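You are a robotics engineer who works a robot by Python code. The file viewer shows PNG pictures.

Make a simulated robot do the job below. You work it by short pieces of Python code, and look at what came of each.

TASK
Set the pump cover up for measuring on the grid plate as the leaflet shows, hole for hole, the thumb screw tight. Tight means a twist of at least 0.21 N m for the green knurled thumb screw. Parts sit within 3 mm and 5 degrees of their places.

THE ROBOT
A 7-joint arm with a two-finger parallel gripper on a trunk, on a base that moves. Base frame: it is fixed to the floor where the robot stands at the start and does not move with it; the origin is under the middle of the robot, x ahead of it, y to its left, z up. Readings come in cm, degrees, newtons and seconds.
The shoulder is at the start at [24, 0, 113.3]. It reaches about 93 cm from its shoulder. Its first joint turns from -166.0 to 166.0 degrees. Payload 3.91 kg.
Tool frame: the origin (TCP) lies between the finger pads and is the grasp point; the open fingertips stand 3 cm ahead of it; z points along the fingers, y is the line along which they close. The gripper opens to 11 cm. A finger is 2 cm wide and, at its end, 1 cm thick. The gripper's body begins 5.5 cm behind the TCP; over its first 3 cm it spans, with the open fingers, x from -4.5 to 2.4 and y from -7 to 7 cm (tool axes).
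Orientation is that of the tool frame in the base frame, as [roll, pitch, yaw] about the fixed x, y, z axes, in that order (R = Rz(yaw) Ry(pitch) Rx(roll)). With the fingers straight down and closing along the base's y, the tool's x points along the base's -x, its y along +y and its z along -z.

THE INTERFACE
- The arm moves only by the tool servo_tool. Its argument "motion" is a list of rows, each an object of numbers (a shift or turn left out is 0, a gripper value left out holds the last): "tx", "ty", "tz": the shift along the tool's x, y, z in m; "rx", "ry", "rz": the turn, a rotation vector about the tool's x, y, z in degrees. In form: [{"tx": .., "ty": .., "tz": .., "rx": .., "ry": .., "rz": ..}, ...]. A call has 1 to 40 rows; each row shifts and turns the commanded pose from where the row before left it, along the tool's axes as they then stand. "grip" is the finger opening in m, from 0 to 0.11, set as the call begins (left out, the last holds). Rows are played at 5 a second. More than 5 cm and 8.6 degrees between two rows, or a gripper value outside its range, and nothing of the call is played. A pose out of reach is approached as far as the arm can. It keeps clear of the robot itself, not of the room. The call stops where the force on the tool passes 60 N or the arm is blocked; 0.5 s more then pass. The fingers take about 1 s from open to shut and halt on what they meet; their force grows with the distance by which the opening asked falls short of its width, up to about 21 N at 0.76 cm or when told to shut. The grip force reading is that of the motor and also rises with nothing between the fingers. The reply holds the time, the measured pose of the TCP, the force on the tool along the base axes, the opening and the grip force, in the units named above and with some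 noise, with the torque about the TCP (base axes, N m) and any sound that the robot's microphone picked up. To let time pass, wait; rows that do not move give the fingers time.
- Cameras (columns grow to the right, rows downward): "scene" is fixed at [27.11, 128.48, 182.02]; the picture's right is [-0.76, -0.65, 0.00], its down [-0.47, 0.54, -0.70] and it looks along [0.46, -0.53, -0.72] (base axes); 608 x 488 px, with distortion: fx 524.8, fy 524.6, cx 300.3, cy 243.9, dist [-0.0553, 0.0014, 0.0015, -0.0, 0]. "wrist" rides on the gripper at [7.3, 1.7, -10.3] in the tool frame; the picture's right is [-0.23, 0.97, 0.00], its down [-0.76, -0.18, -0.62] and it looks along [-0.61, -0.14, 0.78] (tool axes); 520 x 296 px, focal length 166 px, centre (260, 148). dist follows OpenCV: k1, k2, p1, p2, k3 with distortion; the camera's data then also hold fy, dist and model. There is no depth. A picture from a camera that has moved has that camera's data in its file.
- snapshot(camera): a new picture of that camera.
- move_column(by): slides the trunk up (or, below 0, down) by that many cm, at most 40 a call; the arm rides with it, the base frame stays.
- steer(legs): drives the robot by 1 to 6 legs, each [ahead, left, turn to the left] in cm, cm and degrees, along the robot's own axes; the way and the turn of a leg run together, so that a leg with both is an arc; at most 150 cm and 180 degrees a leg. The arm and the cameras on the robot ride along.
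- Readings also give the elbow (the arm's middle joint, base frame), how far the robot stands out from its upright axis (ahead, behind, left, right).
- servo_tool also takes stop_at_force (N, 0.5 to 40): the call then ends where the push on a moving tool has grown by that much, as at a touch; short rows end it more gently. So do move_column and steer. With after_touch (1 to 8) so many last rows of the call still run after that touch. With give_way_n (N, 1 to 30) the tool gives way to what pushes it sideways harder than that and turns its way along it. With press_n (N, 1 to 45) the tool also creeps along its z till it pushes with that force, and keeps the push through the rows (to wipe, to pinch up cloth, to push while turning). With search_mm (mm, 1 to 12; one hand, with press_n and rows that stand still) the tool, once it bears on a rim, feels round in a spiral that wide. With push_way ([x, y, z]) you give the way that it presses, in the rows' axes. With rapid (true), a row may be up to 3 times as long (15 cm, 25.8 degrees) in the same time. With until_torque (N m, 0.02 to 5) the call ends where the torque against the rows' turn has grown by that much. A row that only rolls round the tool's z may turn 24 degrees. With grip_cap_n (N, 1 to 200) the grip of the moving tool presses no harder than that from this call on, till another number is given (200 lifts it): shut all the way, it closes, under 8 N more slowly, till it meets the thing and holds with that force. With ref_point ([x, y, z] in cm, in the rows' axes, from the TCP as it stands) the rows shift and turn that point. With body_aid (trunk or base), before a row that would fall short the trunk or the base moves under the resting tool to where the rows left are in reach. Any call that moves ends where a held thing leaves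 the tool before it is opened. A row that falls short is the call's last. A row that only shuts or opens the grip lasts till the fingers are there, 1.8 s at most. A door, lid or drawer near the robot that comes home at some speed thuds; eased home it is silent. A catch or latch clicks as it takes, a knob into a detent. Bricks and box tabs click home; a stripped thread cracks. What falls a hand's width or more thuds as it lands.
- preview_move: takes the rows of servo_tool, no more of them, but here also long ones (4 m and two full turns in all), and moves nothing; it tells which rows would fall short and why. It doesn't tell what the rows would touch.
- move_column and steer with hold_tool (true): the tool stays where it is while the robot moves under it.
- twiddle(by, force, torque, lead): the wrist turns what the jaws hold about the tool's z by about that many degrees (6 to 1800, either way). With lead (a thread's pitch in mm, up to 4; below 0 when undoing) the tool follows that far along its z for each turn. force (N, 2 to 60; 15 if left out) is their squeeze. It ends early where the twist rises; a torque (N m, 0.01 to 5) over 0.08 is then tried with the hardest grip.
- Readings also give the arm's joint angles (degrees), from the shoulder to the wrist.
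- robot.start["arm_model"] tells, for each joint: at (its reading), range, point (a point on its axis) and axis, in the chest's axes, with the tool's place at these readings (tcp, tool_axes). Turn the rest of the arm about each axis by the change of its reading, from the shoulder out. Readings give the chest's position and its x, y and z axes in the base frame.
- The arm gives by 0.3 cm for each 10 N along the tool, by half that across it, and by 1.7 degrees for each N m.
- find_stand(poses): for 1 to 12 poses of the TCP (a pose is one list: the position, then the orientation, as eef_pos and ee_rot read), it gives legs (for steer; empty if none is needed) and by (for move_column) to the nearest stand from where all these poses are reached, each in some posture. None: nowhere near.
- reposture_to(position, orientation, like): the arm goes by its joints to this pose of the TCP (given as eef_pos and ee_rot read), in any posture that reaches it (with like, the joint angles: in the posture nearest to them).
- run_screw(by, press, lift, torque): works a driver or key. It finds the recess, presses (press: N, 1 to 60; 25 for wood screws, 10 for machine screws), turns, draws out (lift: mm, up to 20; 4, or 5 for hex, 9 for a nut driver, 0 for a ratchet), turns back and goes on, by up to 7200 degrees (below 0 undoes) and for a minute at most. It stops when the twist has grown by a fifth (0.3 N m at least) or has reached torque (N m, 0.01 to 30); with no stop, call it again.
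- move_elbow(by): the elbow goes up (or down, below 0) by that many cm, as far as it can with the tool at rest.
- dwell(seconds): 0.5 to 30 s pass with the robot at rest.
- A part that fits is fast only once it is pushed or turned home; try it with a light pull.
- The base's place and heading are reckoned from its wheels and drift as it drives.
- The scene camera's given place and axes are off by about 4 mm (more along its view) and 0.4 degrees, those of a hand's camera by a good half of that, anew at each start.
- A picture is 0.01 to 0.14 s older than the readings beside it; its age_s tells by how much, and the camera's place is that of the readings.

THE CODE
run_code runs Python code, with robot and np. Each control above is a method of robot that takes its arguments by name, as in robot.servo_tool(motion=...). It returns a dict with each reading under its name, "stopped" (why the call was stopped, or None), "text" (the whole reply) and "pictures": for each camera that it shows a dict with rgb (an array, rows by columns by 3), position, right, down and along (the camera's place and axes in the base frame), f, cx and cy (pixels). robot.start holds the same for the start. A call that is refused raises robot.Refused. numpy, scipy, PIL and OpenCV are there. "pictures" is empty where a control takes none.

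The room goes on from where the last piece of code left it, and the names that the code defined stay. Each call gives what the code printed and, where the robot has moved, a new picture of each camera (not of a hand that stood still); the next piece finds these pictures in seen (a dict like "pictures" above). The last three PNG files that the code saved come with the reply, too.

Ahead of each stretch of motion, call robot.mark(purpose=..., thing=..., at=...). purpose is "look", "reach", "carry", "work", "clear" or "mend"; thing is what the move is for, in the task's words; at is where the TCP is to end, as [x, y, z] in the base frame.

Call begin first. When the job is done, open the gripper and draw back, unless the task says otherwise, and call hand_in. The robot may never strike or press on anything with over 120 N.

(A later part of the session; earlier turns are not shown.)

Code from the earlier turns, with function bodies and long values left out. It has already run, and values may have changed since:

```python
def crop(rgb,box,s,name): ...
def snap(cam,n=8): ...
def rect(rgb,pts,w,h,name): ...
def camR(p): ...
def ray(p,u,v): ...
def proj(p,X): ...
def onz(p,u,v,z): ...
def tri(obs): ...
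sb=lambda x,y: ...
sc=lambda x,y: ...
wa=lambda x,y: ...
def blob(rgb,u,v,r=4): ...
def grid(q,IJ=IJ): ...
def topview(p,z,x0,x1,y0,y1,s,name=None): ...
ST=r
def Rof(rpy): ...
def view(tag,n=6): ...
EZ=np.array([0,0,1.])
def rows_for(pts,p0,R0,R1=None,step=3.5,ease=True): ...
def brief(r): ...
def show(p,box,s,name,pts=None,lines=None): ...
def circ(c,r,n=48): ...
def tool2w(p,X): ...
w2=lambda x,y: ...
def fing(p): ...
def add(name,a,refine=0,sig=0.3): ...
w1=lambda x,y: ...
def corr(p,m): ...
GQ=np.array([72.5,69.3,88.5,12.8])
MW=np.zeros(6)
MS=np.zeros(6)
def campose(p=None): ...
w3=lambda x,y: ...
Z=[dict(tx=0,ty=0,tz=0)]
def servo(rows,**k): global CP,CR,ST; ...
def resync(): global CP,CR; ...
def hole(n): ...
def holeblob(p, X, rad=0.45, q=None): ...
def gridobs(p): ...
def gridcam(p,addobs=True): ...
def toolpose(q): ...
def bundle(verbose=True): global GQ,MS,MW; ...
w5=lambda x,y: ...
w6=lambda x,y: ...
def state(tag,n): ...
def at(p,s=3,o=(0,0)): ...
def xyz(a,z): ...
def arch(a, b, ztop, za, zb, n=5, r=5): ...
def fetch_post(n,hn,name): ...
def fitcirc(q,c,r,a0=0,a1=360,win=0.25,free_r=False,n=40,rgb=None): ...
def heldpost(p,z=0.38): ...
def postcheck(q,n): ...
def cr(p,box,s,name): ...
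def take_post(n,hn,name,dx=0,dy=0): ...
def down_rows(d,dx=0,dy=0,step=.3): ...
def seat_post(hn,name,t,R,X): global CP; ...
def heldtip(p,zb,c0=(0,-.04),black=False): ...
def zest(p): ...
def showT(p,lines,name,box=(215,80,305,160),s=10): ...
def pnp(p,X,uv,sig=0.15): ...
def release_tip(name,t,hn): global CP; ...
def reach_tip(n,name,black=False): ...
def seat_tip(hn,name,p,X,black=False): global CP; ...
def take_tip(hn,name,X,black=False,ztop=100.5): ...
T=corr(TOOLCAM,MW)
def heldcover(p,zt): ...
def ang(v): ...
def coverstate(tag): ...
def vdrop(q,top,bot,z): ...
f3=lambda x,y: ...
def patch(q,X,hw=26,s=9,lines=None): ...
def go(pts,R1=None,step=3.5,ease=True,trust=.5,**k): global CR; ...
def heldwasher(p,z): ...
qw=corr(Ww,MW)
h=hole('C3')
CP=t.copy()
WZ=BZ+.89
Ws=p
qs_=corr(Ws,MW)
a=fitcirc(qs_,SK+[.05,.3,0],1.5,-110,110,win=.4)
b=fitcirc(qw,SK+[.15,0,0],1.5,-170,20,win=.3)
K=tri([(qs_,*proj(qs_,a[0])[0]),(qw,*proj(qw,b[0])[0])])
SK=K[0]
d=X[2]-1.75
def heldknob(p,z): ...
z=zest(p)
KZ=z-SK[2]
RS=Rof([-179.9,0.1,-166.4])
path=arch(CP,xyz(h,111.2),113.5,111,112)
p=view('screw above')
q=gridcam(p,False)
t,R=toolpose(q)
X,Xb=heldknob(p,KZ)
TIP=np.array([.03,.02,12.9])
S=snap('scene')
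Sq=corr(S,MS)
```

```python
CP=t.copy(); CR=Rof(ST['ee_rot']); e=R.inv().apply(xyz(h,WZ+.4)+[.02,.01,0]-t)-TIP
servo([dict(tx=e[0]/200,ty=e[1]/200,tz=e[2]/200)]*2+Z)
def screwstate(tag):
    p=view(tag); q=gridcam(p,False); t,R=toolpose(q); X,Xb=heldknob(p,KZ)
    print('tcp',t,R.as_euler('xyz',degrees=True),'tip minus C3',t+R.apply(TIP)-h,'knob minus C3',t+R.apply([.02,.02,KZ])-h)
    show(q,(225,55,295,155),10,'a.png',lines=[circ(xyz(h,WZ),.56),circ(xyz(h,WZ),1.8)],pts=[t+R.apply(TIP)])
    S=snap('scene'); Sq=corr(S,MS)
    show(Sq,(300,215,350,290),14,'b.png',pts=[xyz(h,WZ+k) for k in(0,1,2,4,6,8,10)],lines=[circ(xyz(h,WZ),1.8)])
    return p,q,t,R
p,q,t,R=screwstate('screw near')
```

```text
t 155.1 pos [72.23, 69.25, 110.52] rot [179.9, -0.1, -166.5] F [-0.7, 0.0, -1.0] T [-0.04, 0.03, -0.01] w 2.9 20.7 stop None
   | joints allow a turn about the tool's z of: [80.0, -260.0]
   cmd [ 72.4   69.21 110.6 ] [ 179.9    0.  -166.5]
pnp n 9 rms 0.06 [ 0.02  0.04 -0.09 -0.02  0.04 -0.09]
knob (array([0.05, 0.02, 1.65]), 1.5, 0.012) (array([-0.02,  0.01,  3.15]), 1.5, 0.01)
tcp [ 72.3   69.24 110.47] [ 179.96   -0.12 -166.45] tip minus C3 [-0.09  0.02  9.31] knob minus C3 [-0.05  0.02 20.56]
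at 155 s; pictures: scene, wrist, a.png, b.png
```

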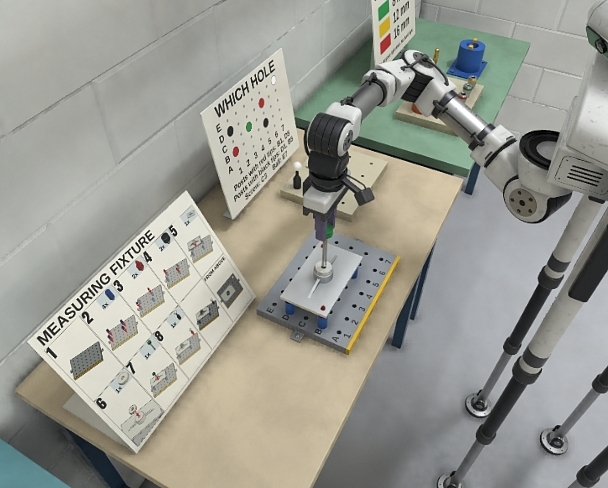

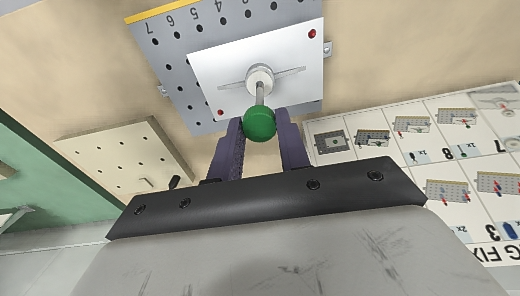

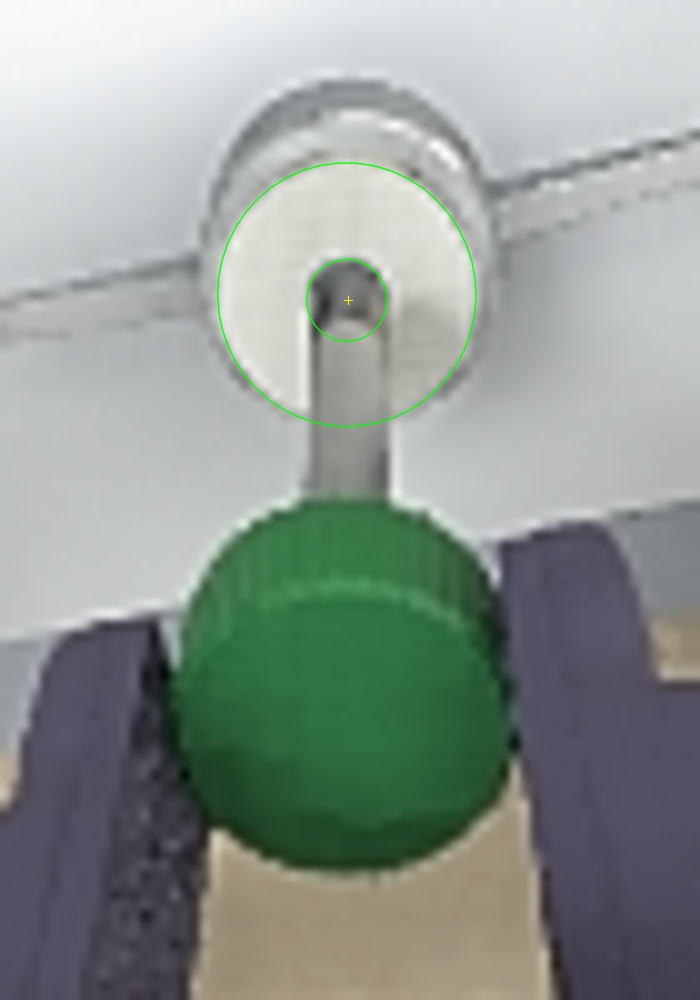

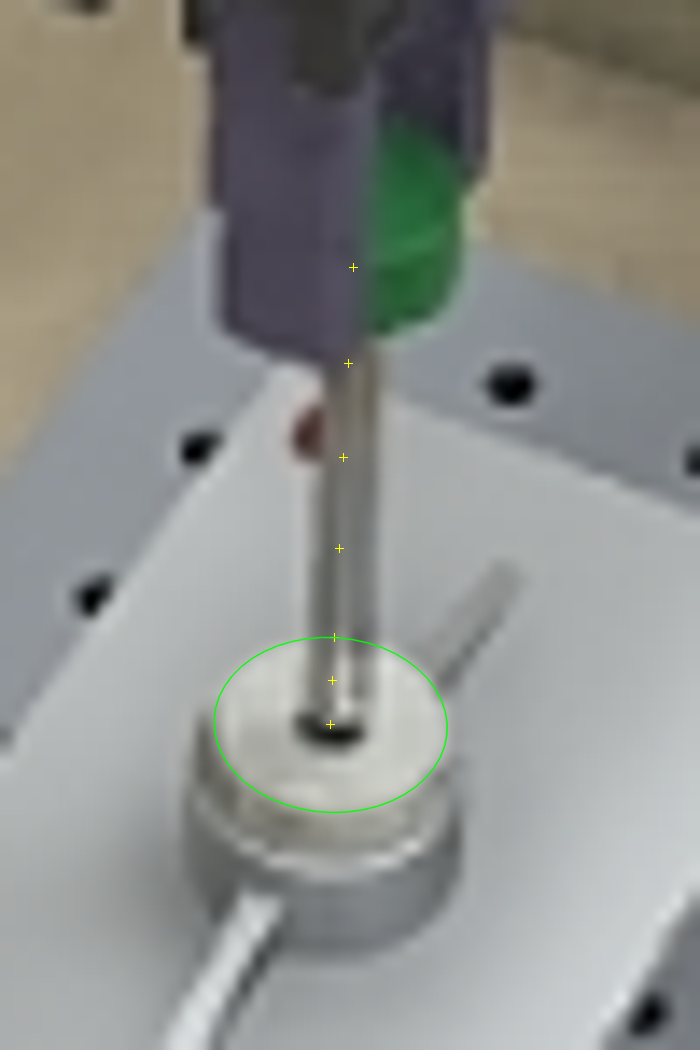

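```python
CP=t.copy()
servo([dict(tx=-.0011,tz=.001)]+[dict(tz=.0025)]*6+[dict(tz=.005)]*14,stop_at_force=4)
p,q,t,R=screwstate('screw through')
print('washer',fitcirc(q,xyz(h,WZ),1.8,110,270)[0]-h)
```

```text
t 159.6 pos [72.46, 69.25, 101.93] rot [179.9, 0.0, -166.5] F [-0.4, -0.8, -1.0] T [-0.01, -0.02, -0.02] w 2.9 21.1 stop None
   | joints allow a turn about the tool's z of: [80.0, -260.0]
   cmd [ 72.4   69.28 101.87] [ 179.9    0.  -166.5]
pnp n 9 rms 0.07 [ 0.07  0.06 -0.08 -0.01  0.03 -0.02]
knob (array([0.05, 0.02, 1.65]), 1.5, 0.011) (array([-0.02,  0.02,  3.15]), 1.5, 0.011)
tcp [ 72.41  69.2  101.97] [ 179.89   -0.04 -166.42] tip minus C3 [0.04 0.01 0.81] knob minus C3 [ 0.06 -0.01 12.06]
washer [-0.    0.01  9.04]
at 160 s; pictures: scene, wrist, a.png, b.png
```

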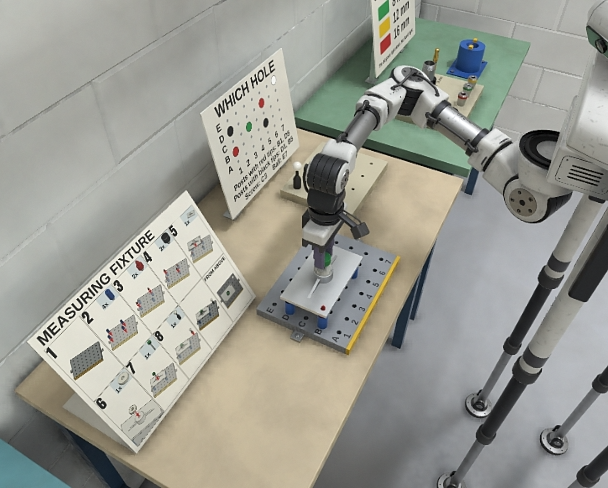

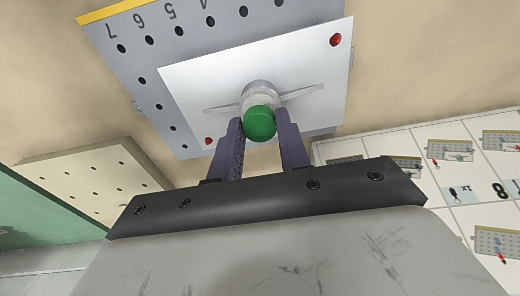

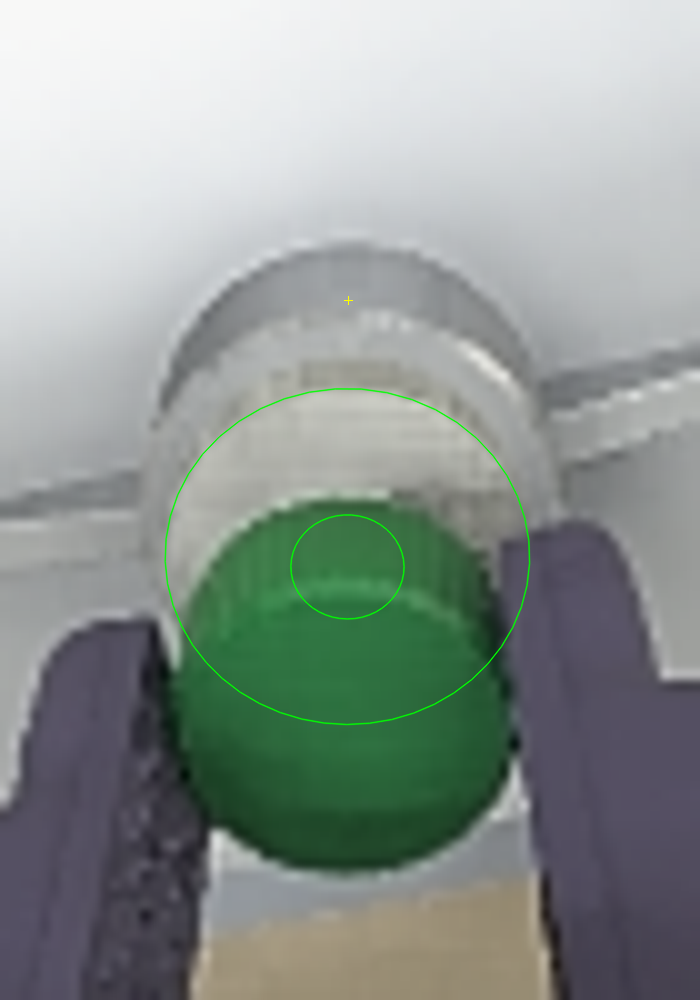

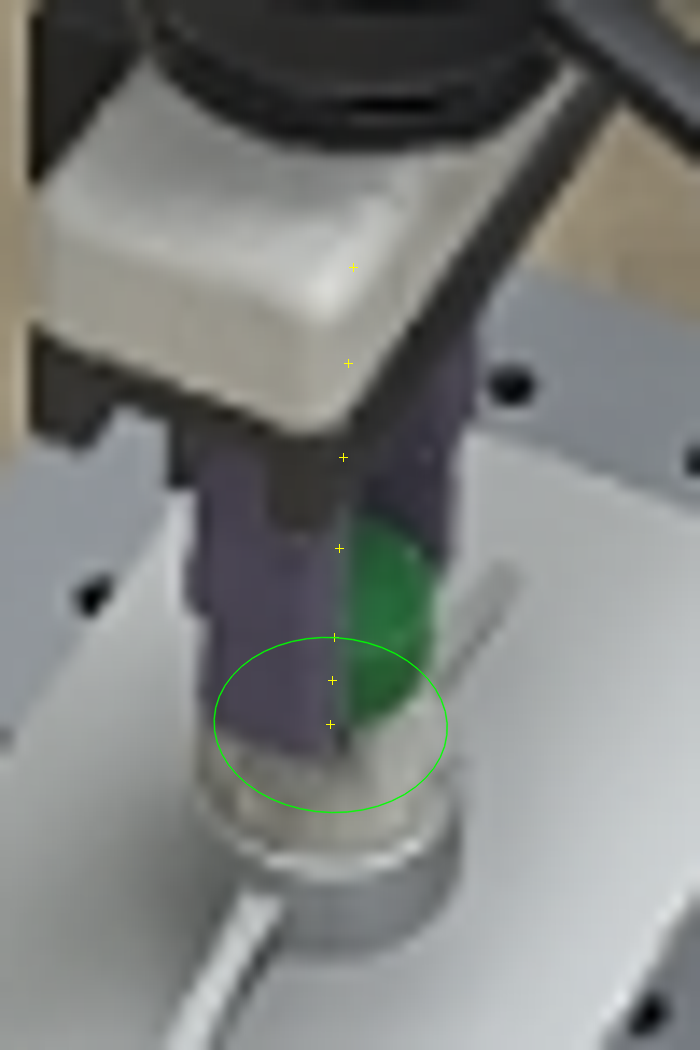

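```python
CP=t.copy()
servo([dict(tx=.0003,tz=.002)]+[dict(tz=.0015)]*10,stop_at_force=3.5)
p,q,t,R=screwstate('screw on thread'); print('gap under knob',t[2]-KZ-1.42-WZ)
```

```text
t 161.7 pos [72.31, 69.33, 101.03] rot [179.9, 0.0, -166.5] F [0.1, 1.0, 1.2] T [-0.04, -0.01, 0.01] w 2.9 21.5 stop stopped in row 8: the force on the tool changed by as much as was asked; the commanded pose now lies on the row's line, as far along as the tool got
   | joints allow a turn about the tool's z of: [80.0, -260.0]
   | stopped in row 8: the force on the tool changed by as much as was asked; the commanded pose now lies on the row's line, as far along as the tool got
   cmd [ 72.35  69.26 100.96] [ 179.9    0.  -166.5]
pnp n 9 rms 0.07 [ 0.05  0.05 -0.09 -0.03  0.04 -0.05]
knob (array([0.07, 0.02, 1.65]), 1.5, 0.011) (array([-0.01,  0.02,  3.15]), 1.5, 0.011)
tcp [ 72.37  69.24 101.  ] [ 179.94   -0.14 -166.45] tip minus C3 [-0.02  0.03 -0.16] knob minus C3 [ 0.02  0.03 11.09]
gap under knob 0.6272332438023795
at 162 s; pictures: scene, wrist, a.png, b.png
```

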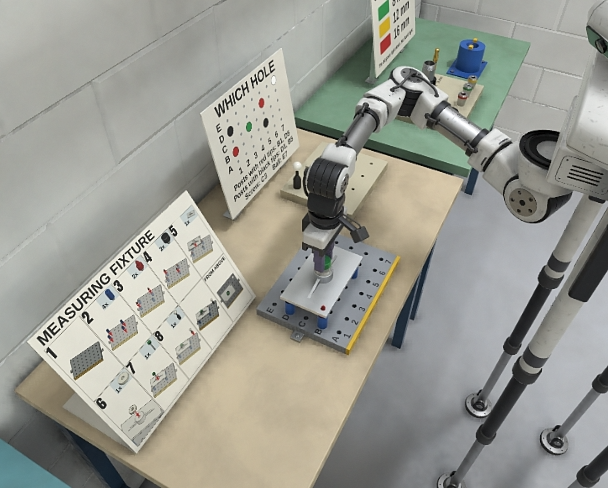

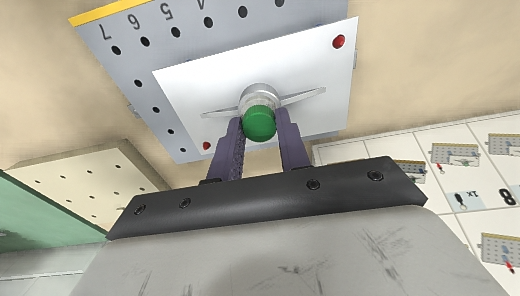

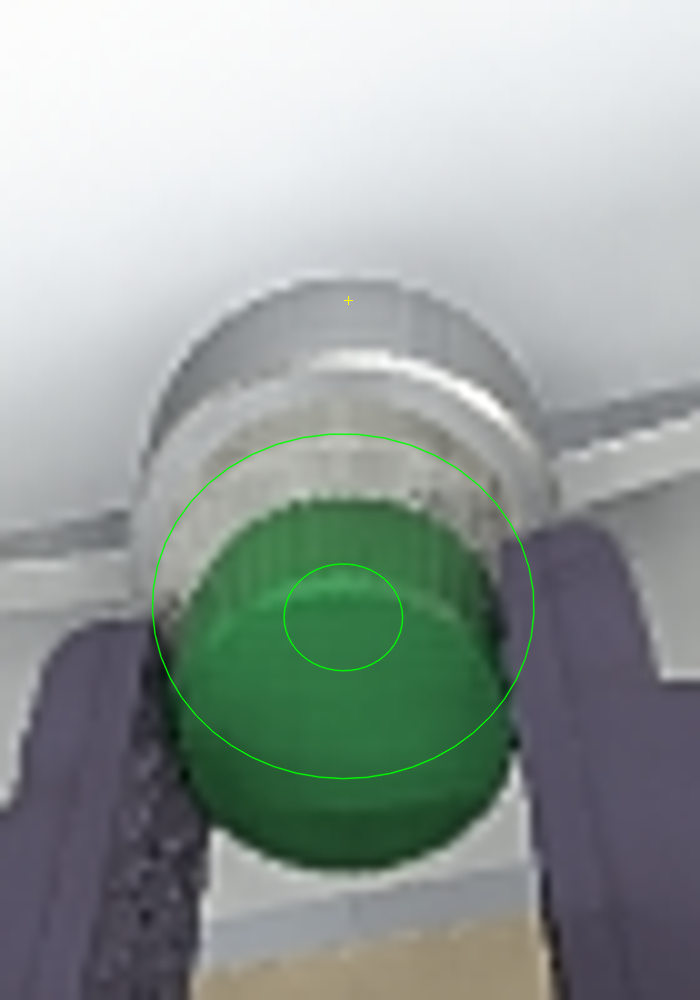

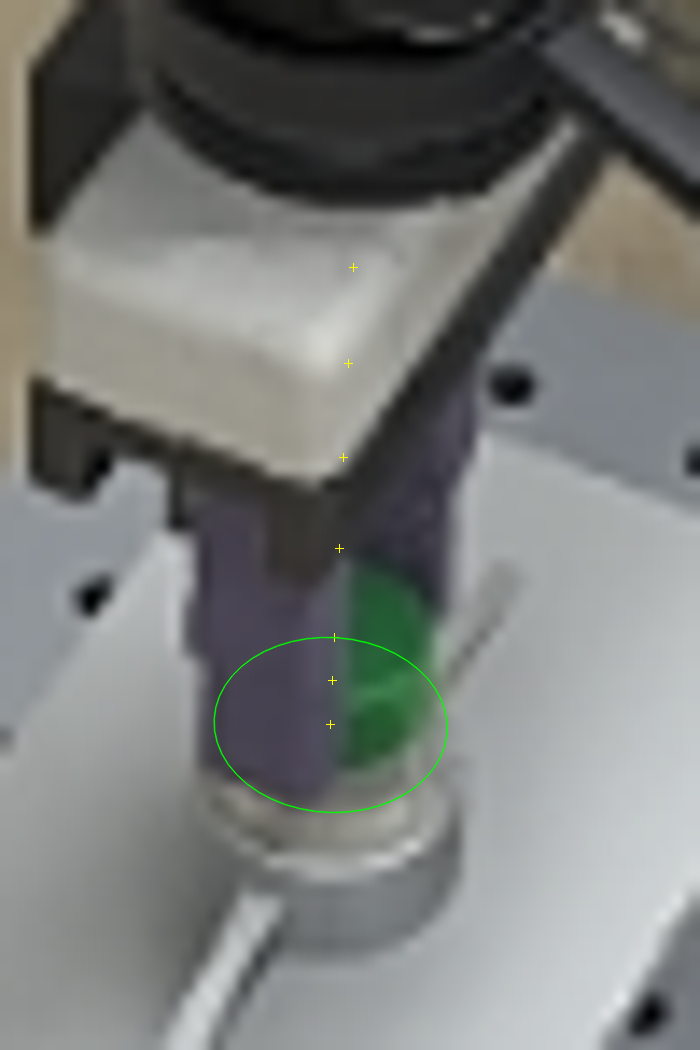

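```python
robot.mark(purpose='work',thing='green knurled thumb screw, turned tight',at=list(map(float,xyz(h,100.45))))
CP=t.copy()
servo([dict(tz=.0006,rz=10)]+[dict(tz=.00006,rz=15)]*4,until_torque=.15)
ST=robot.twiddle(by=360,lead=1.25,torque=.28); print(ST['text'])
def knobstate(tag):
    p=view(tag); q=gridcam(p,False); t,R=toolpose(q); print('tcp',t,R.as_euler('xyz',degrees=True))
    X,Xb=heldknob(p,KZ); A=t+R.apply((X+Xb)/2-[0,0,.75]); o=q['position']; d=A-o
    s=((h-o)[:2]@d[:2])/(d[:2]@d[:2]); print('knob top if on the axis',o+s*d-h)
    show(q,(0,0,520,296),3,'a.png',lines=[circ(xyz(h,WZ),1.8)],pts=grid([*GQ,4]))
    S=snap('scene'); Sq=corr(S,MS)
    show(Sq,(300,230,350,290),14,'b.png',lines=[circ(xyz(h,WZ),1.8),circ(xyz(h,WZ),1.5)])
    return p,q,t,R
p,q,t,R=knobstate('one turn')
```

```text
t 163.2 pos [72.25, 69.01, 101.06] rot [-179.9, 0.1, 123.3] F [-2.6, -1.6, 2.8] T [0.02, -0.05, 0.01] w 2.9 21.2 stop None
   | joints allow a turn about the tool's z of: [10.0, -330.0]
   cmd [ 72.37  69.24 100.92] [179.97  -0.09 123.5 ]
clock: 185.5
eef_pos: [72.36, 69.15, 100.9]
ee_rot: [180.0, 0.0, -57.3]
wrist_force: [-0.2, -0.4, -0.3]
mean force: [0.2, 0.03, -0.21]
wrist_torque: [0.01, -0.01, 0.02]
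grip_width: 4.52
grip_force: 0.0
joint angles: [17.1, 77.7, -69.3, 114.9, 87.0, -113.8, -14.3]
elbow: [79.38, 36.45, 106.92]
trunk travel left (down, up): [-64.9, 3.3]
robot x, y, heading: [20.28, 30.18, 13.5]
stands out: [66.5, 34.0, 34.0, 34.0]
chest position: [34.06, 33.38, 113.34]
chest axes: [[0.9723, 0.2336, 0.0], [-0.2336, 0.9723, 0.0], [0.0, 0.0, 1.0]]
fingers rolled: 360.0
strokes: 4
pnp n 1 rms 0.03 [ 0.03 -0.05  0.01  0.04  0.03  0.02]
tcp [ 72.39  69.25 100.73] [179.93  -0.05 -57.24]
knob (array([-0.08,  0.01,  1.65]), 1.5, 0.01) (array([-0.13,  0.01,  3.15]), 1.5, 0.01)
knob top if on the axis [ 0.04  0.01 10.97]
at 186 s; pictures: scene, wrist, a.png, b.png
```

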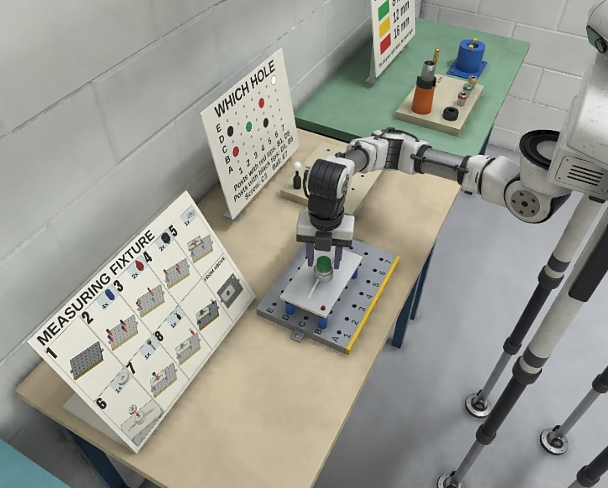

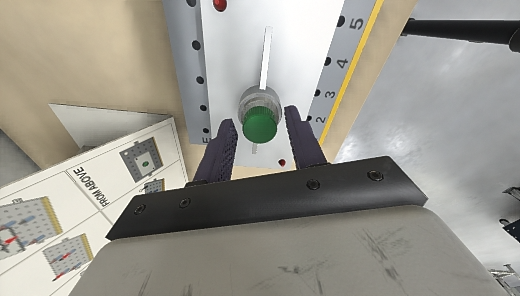

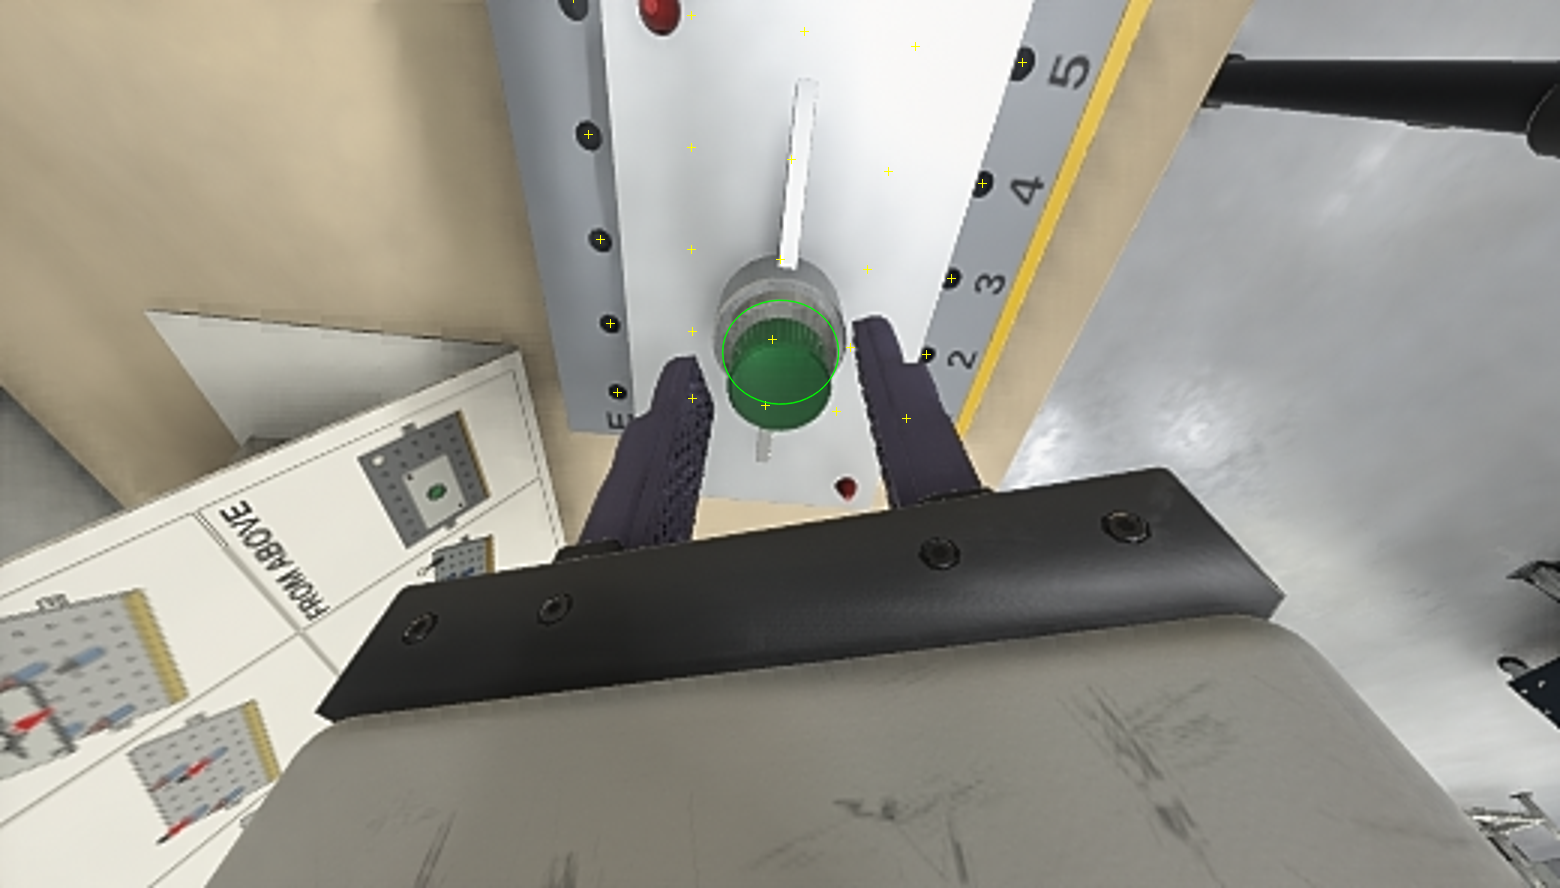

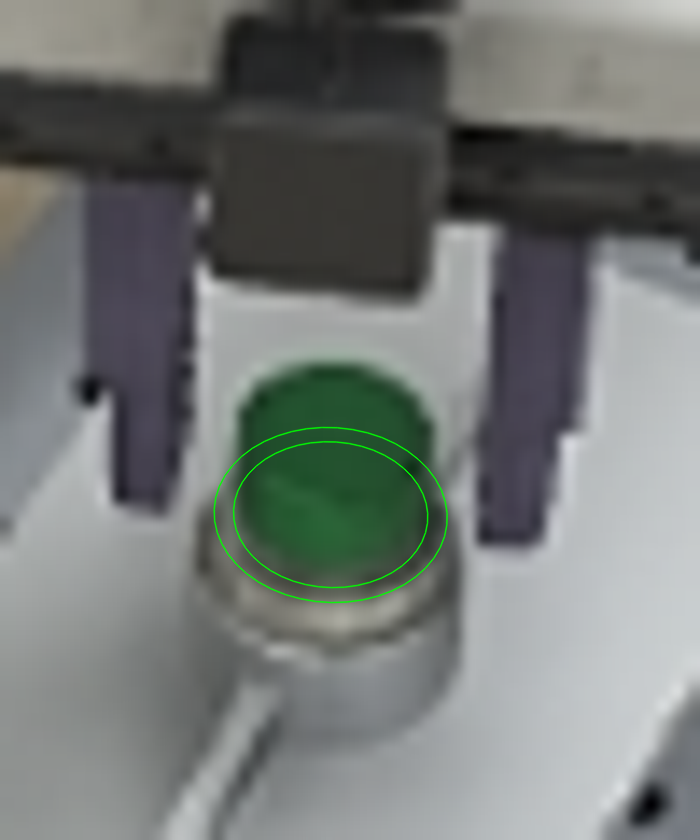

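```python
def knob_scene():
    S=snap('scene',10); Sq=corr(S,MS); G=S['rgb'][:,:,1]/(S['rgb'].sum(2)+1)*600; G=np.dstack([G]*3)
    out=[]
    for z,a0,a1,img in((10.8,-110,10,S['rgb']),(9.4,80,180,G)):
        c=fitcirc(Sq,h+z*EZ,1.5,a0,a1,win=.6,rgb=img)[0]; o=Sq['position']; d=c-o; s=((h-o)[:2]@d[:2])/(d[:2]@d[:2]); out.append(o+s*d-h)
    print('scene: knob top',out[0],'knob bottom',out[1])
knob_scene()
ST=robot.twiddle(by=720,lead=0.7,torque=.28); print(ST['text'])
p,q,t,R=knobstate('three turns'); knob_scene()
```

```text
scene: knob top [ 0.01  0.   10.87] knob bottom [-0.   -0.    9.56]
clock: 218.1
eef_pos: [72.27, 69.23, 100.63]
ee_rot: [179.3, -0.2, -58.0]
wrist_force: [0.3, -0.4, 0.1]
mean force: [0.1, 0.2, -0.37]
wrist_torque: [0.04, -0.02, 0.02]
grip_width: 4.52
grip_force: 0.0
joint angles: [16.5, 76.2, -68.6, 114.5, 86.1, -115.2, -13.8]
elbow: [79.29, 37.29, 106.35]
trunk travel left (down, up): [-64.9, 3.3]
robot x, y, heading: [20.28, 30.18, 13.5]
stands out: [66.5, 34.0, 34.0, 34.0]
chest position: [34.07, 33.38, 113.39]
chest axes: [[0.9723, 0.2336, -0.0001], [-0.2336, 0.9723, 0.0], [0.0001, 0.0, 1.0]]
fingers rolled: 720.0
strokes: 6
pnp n 1 rms 0.01 [ 0.07  0.01  0.02 -0.01  0.06  0.  ]
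tcp [ 72.38  69.22 100.46] [179.47  -0.24 -57.92]
knob (array([-0.06,  0.  ,  1.65]), 1.5, 0.011) (array([-0.12, -0.01,  3.15]), 1.5, 0.009)
knob top if on the axis [ 0.01  0.   10.63]
scene: knob top [-0.01 -0.01 10.58] knob bottom [-0.02 -0.02  9.24]
at 218 s; pictures: scene, wrist, a.png, b.png
```

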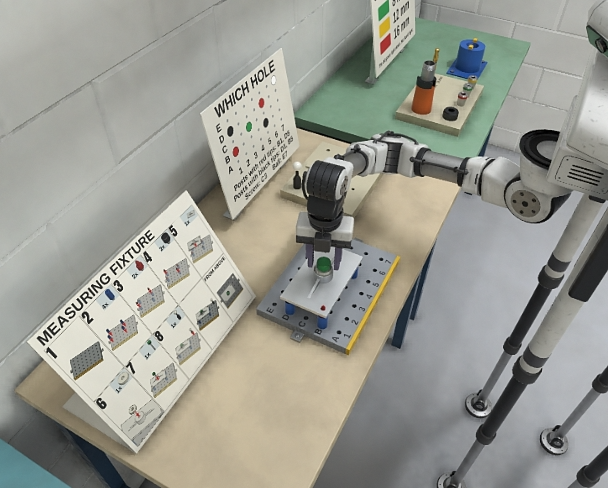

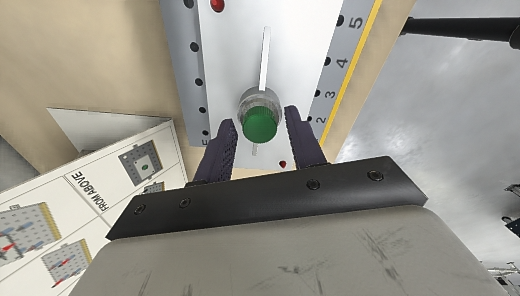

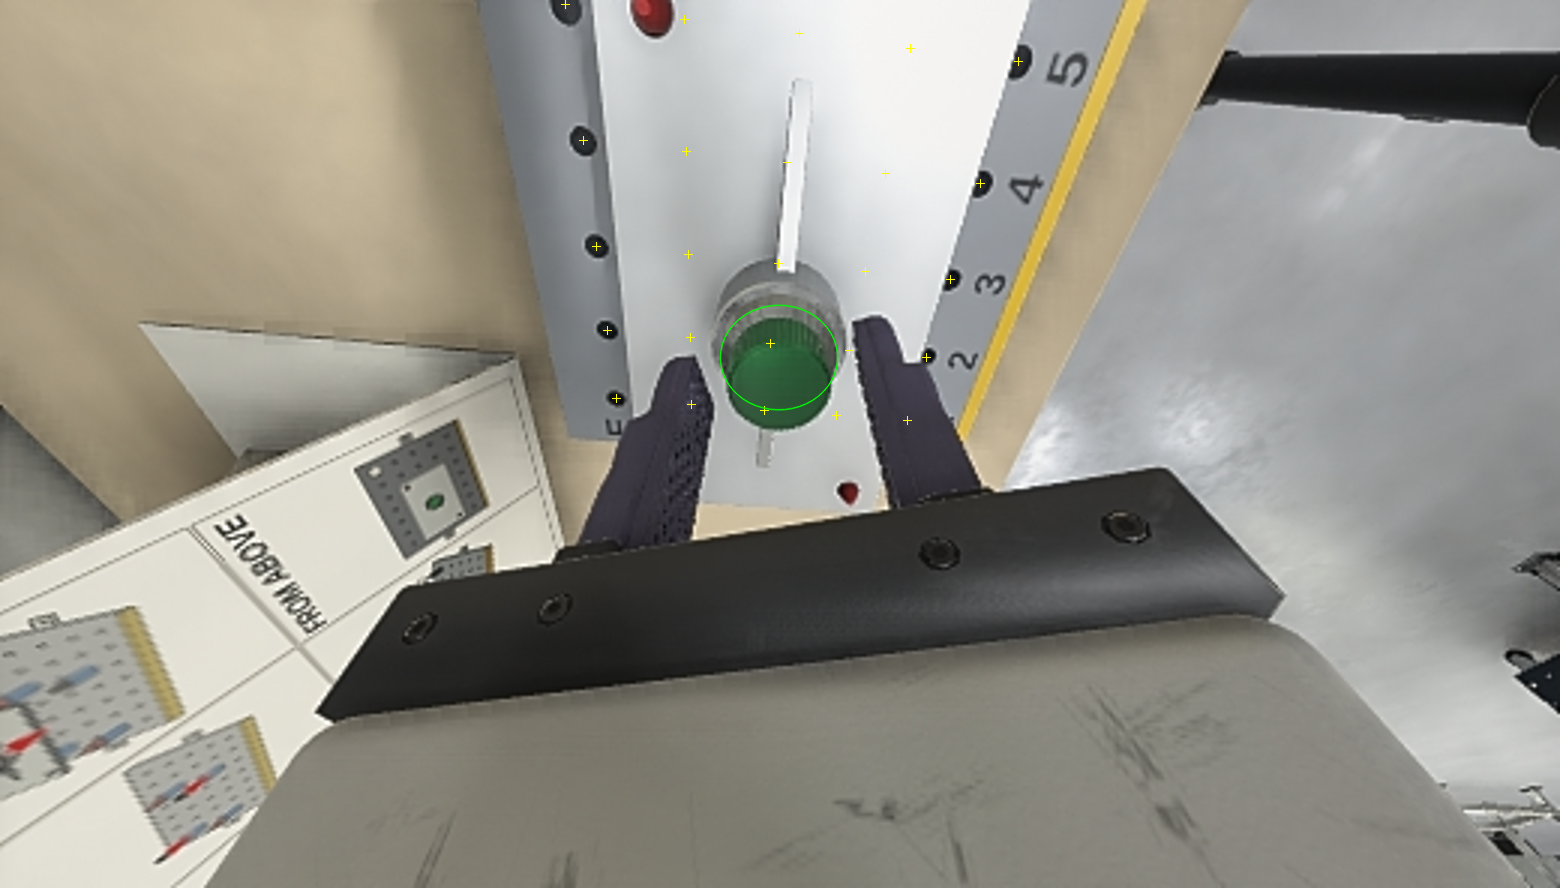

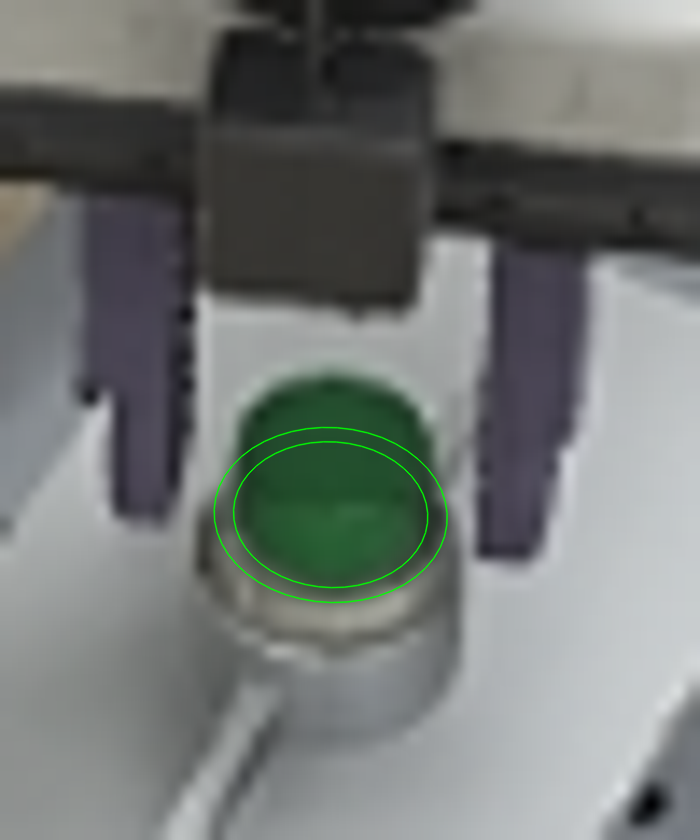

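```python
ST=robot.move_elbow(by=13); print(ST['text'])
p,q,t,R=knobstate('elbow up')
```

```text
clock: 219.4
eef_pos: [72.28, 69.22, 100.62]
ee_rot: [179.3, -0.2, -57.9]
wrist_force: [-0.3, -0.3, 0.9]
wrist_torque: [0.01, 0.04, -0.01]
grip_width: 4.52
grip_force: 0.0
joint angles: [21.7, 96.8, -82.8, 114.5, 99.7, -94.0, -15.0]
elbow: [79.74, 33.88, 118.02]
trunk travel left (down, up): [-64.9, 3.3]
robot x, y, heading: [20.28, 30.18, 13.5]
stands out: [66.5, 34.0, 34.0, 34.0]
chest position: [34.01, 33.48, 113.44]
chest axes: [[0.9723, 0.2336, -0.0003], [-0.2336, 0.9723, 0.0], [0.0003, 0.0001, 1.0]]
pnp n 1 rms 0.01 [ 0.07  0.01  0.02 -0.01  0.06 -0.  ]
tcp [ 72.38  69.21 100.45] [179.47  -0.24 -57.86]
knob (array([-0.09,  0.  ,  1.65]), 1.5, 0.011) (array([-0.14,  0.01,  3.15]), 1.5, 0.011)
knob top if on the axis [ 0.    0.   10.64]
at 219 s; pictures: scene, wrist, a.png, b.png
```

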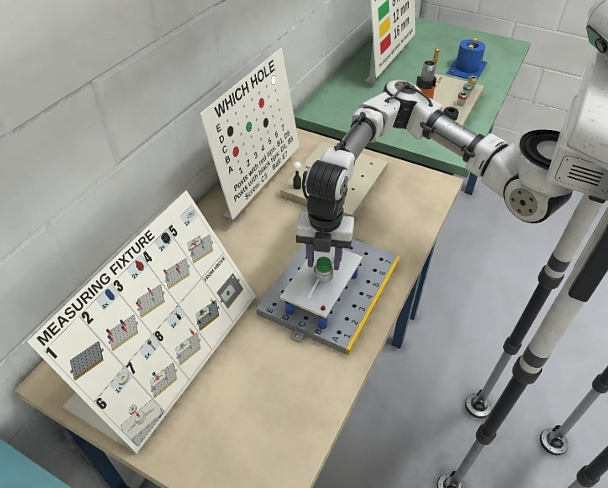

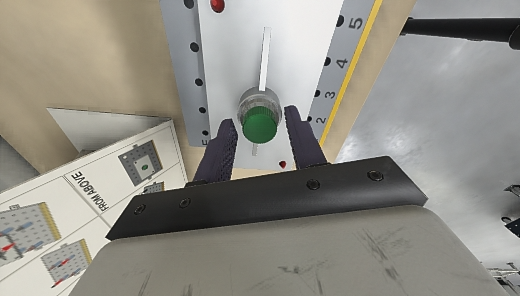

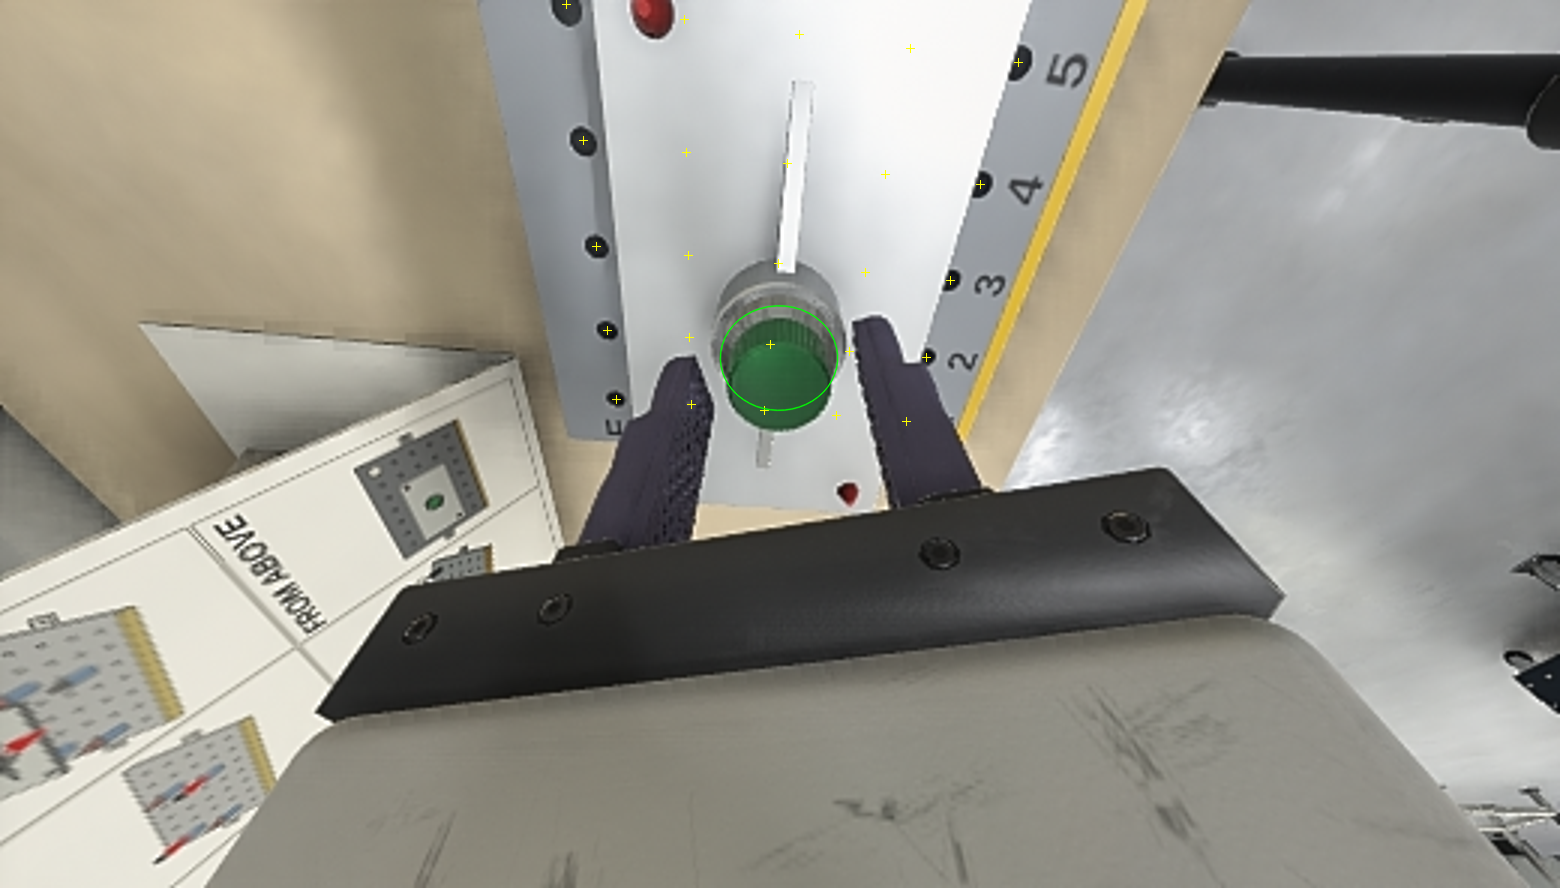

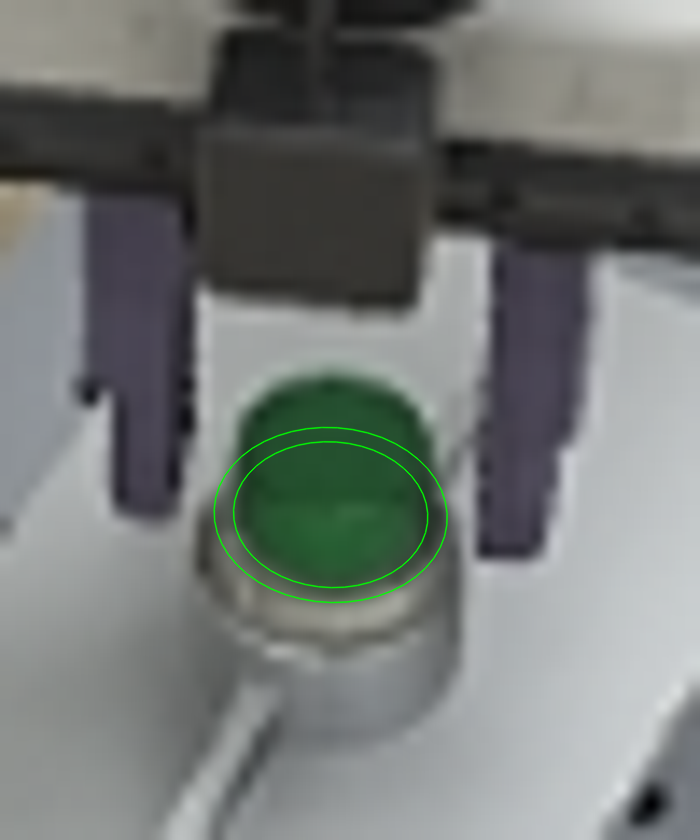

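```python
CR=Rof([179.38,-0.22,-57.9]); CP=t.copy(); Rn=Rof([180,0,-57.9]); piv=CP+CR.apply([0,0,2.4])
servo(rows_for([piv-Rn.apply([0,0,2.4])+.18*EZ],CP,CR,Rn))
ST=robot.twiddle(by=900,lead=0.7,torque=.28); print(ST['text'])
p,q,t,R=knobstate('tight'); knob_scene()
```

```text
t 219.9 pos [72.32, 69.23, 100.79] rot [179.8, 0.0, -58.0] F [0.5, 0.3, -1.1] T [-0.02, 0.03, 0.03] w 4.52 0.0 stop None
   | joints allow a turn about the tool's z of: [190.0, -150.0]
   cmd [ 72.36  69.18 100.63] [180.    0.  -57.9]
clock: 243.2
eef_pos: [72.23, 69.25, 100.75]
ee_rot: [-179.9, 0.2, -79.3]
wrist_force: [-0.2, 0.6, -0.4]
mean force: [-0.11, 0.18, -0.2]
wrist_torque: [0.01, 0.0, 0.0]
grip_width: 4.58
grip_force: 0.1
joint angles: [18.8, 82.1, -72.9, 115.2, 89.7, -108.6, 7.9]
elbow: [79.79, 35.65, 109.64]
trunk travel left (down, up): [-64.9, 3.3]
robot x, y, heading: [20.28, 30.18, 13.5]
stands out: [66.3, 34.0, 34.0, 34.0]
chest position: [33.98, 33.48, 113.44]
chest axes: [[0.9723, 0.2336, 0.0], [-0.2336, 0.9723, 0.0], [0.0, 0.0, 1.0]]
fingers rolled: 321.0
strokes: 5
stopped: the twist at the wrist rose to the torque asked for
pnp n 4 rms 0.06 [-0.01  0.08 -0.04 -0.06  0.03 -0.01]
tcp [ 72.35  69.17 100.6 ] [-179.84    0.22  -79.36]
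knob (array([0.13, 0.05, 1.65]), 1.5, 0.011) (array([-0.  ,  0.03,  3.15]), 1.5, 0.01)
knob top if on the axis [ 0.   -0.   10.49]
scene: knob top [ 0.01  0.01 10.47] knob bottom [-0.06 -0.04  9.08]
at 243 s; pictures: scene, wrist, a.png, b.png
```

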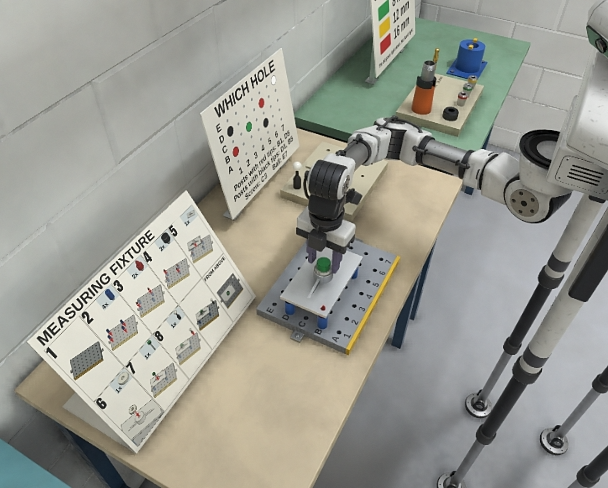

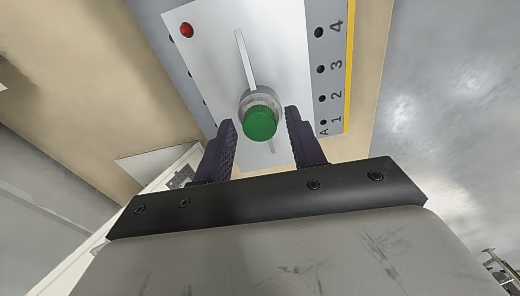

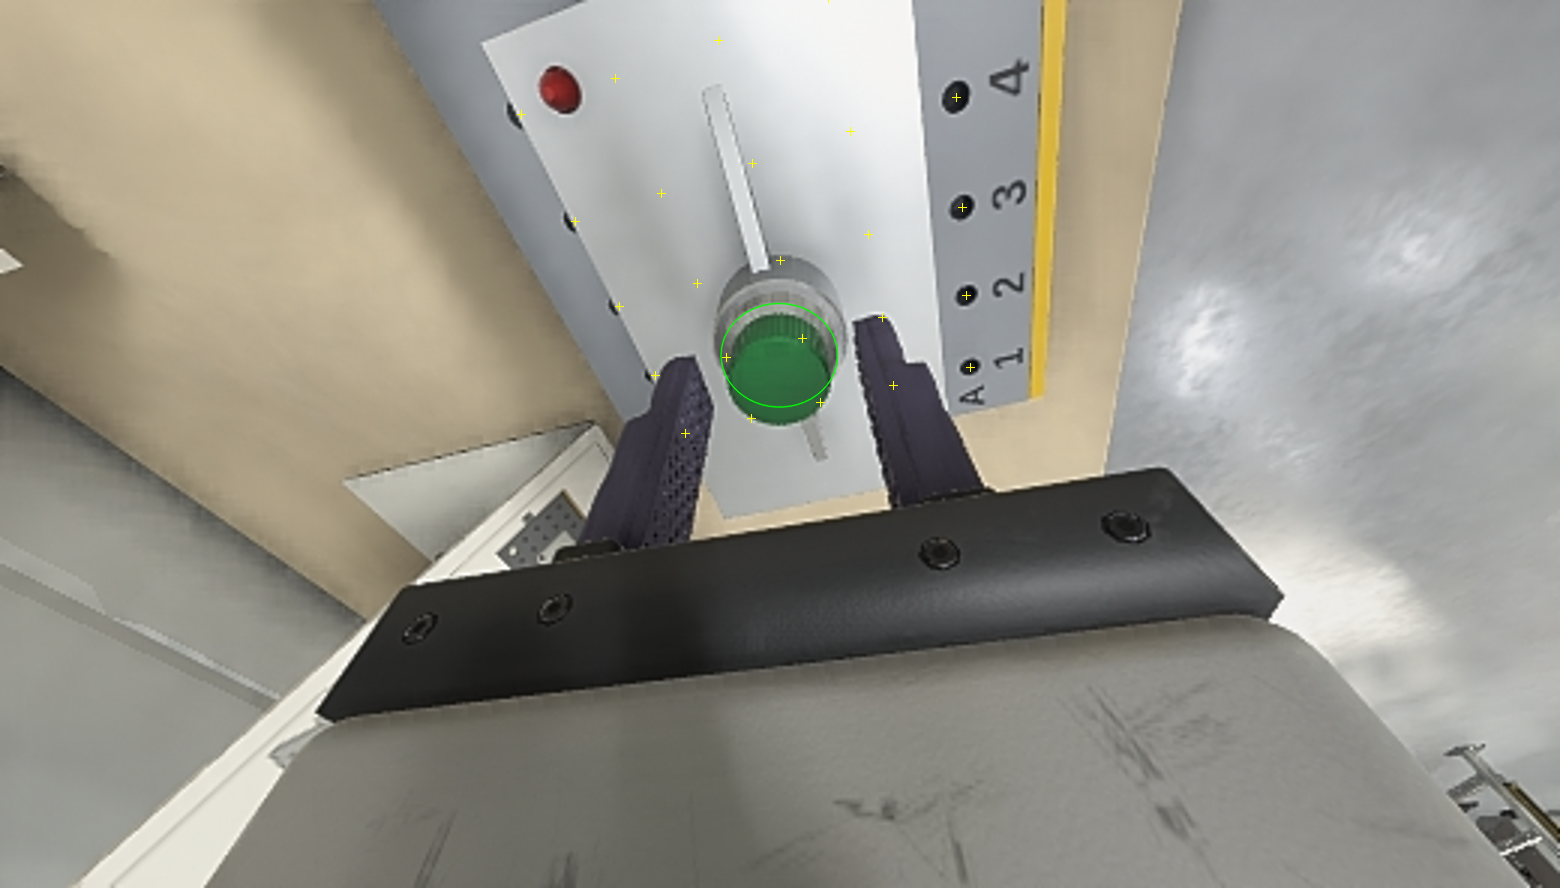

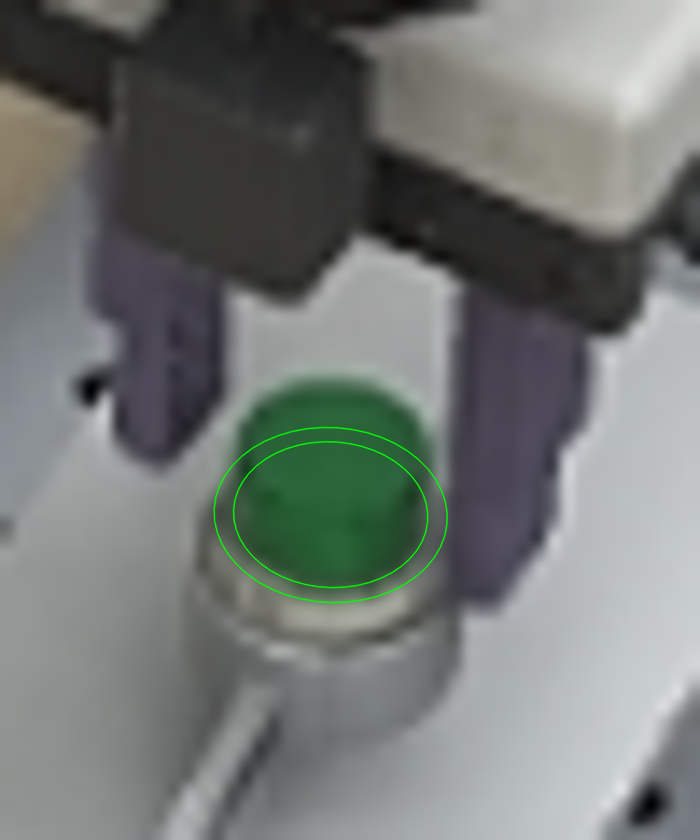

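```python
CR=Rof(ST['ee_rot']); CP=t.copy()
r0=servo(Z,grip=0.0)
r1=servo([dict(rz=.5)]*6,until_torque=.36)
tq=[r1['wrist_torque'][2]]
for i in range(2):
    ST=robot.dwell(seconds=.5); tq.append(ST['wrist_torque'][2])
print(r0['wrist_torque'],tq)
```

```text
t 244.0 pos [72.23, 69.24, 100.75] rot [-179.9, 0.2, -79.3] F [-0.1, 0.1, -1.0] T [-0.01, 0.03, 0.0] w 2.88 21.0 stop None
   | mean force: [0.0, -0.11, -0.03]
   | joints allow a turn about the tool's z of: [160.0, -180.0]
   cmd [ 72.35  69.17 100.6 ] [-179.9    0.2  -79.3]
t 246.3 pos [72.23, 69.25, 100.74] rot [-179.9, 0.3, -81.7] F [0.4, -1.5, -0.2] T [0.04, 0.03, 0.22] w 2.84 20.4 stop None
   | joints allow a turn about the tool's z of: [160.0, -180.0]
   cmd [ 72.35  69.17 100.6 ] [-179.91    0.2   -82.3 ]
[-0.01, 0.03, 0.0] [0.22, 0.15, 0.09]
at 247 s; pictures: scene, wrist
```

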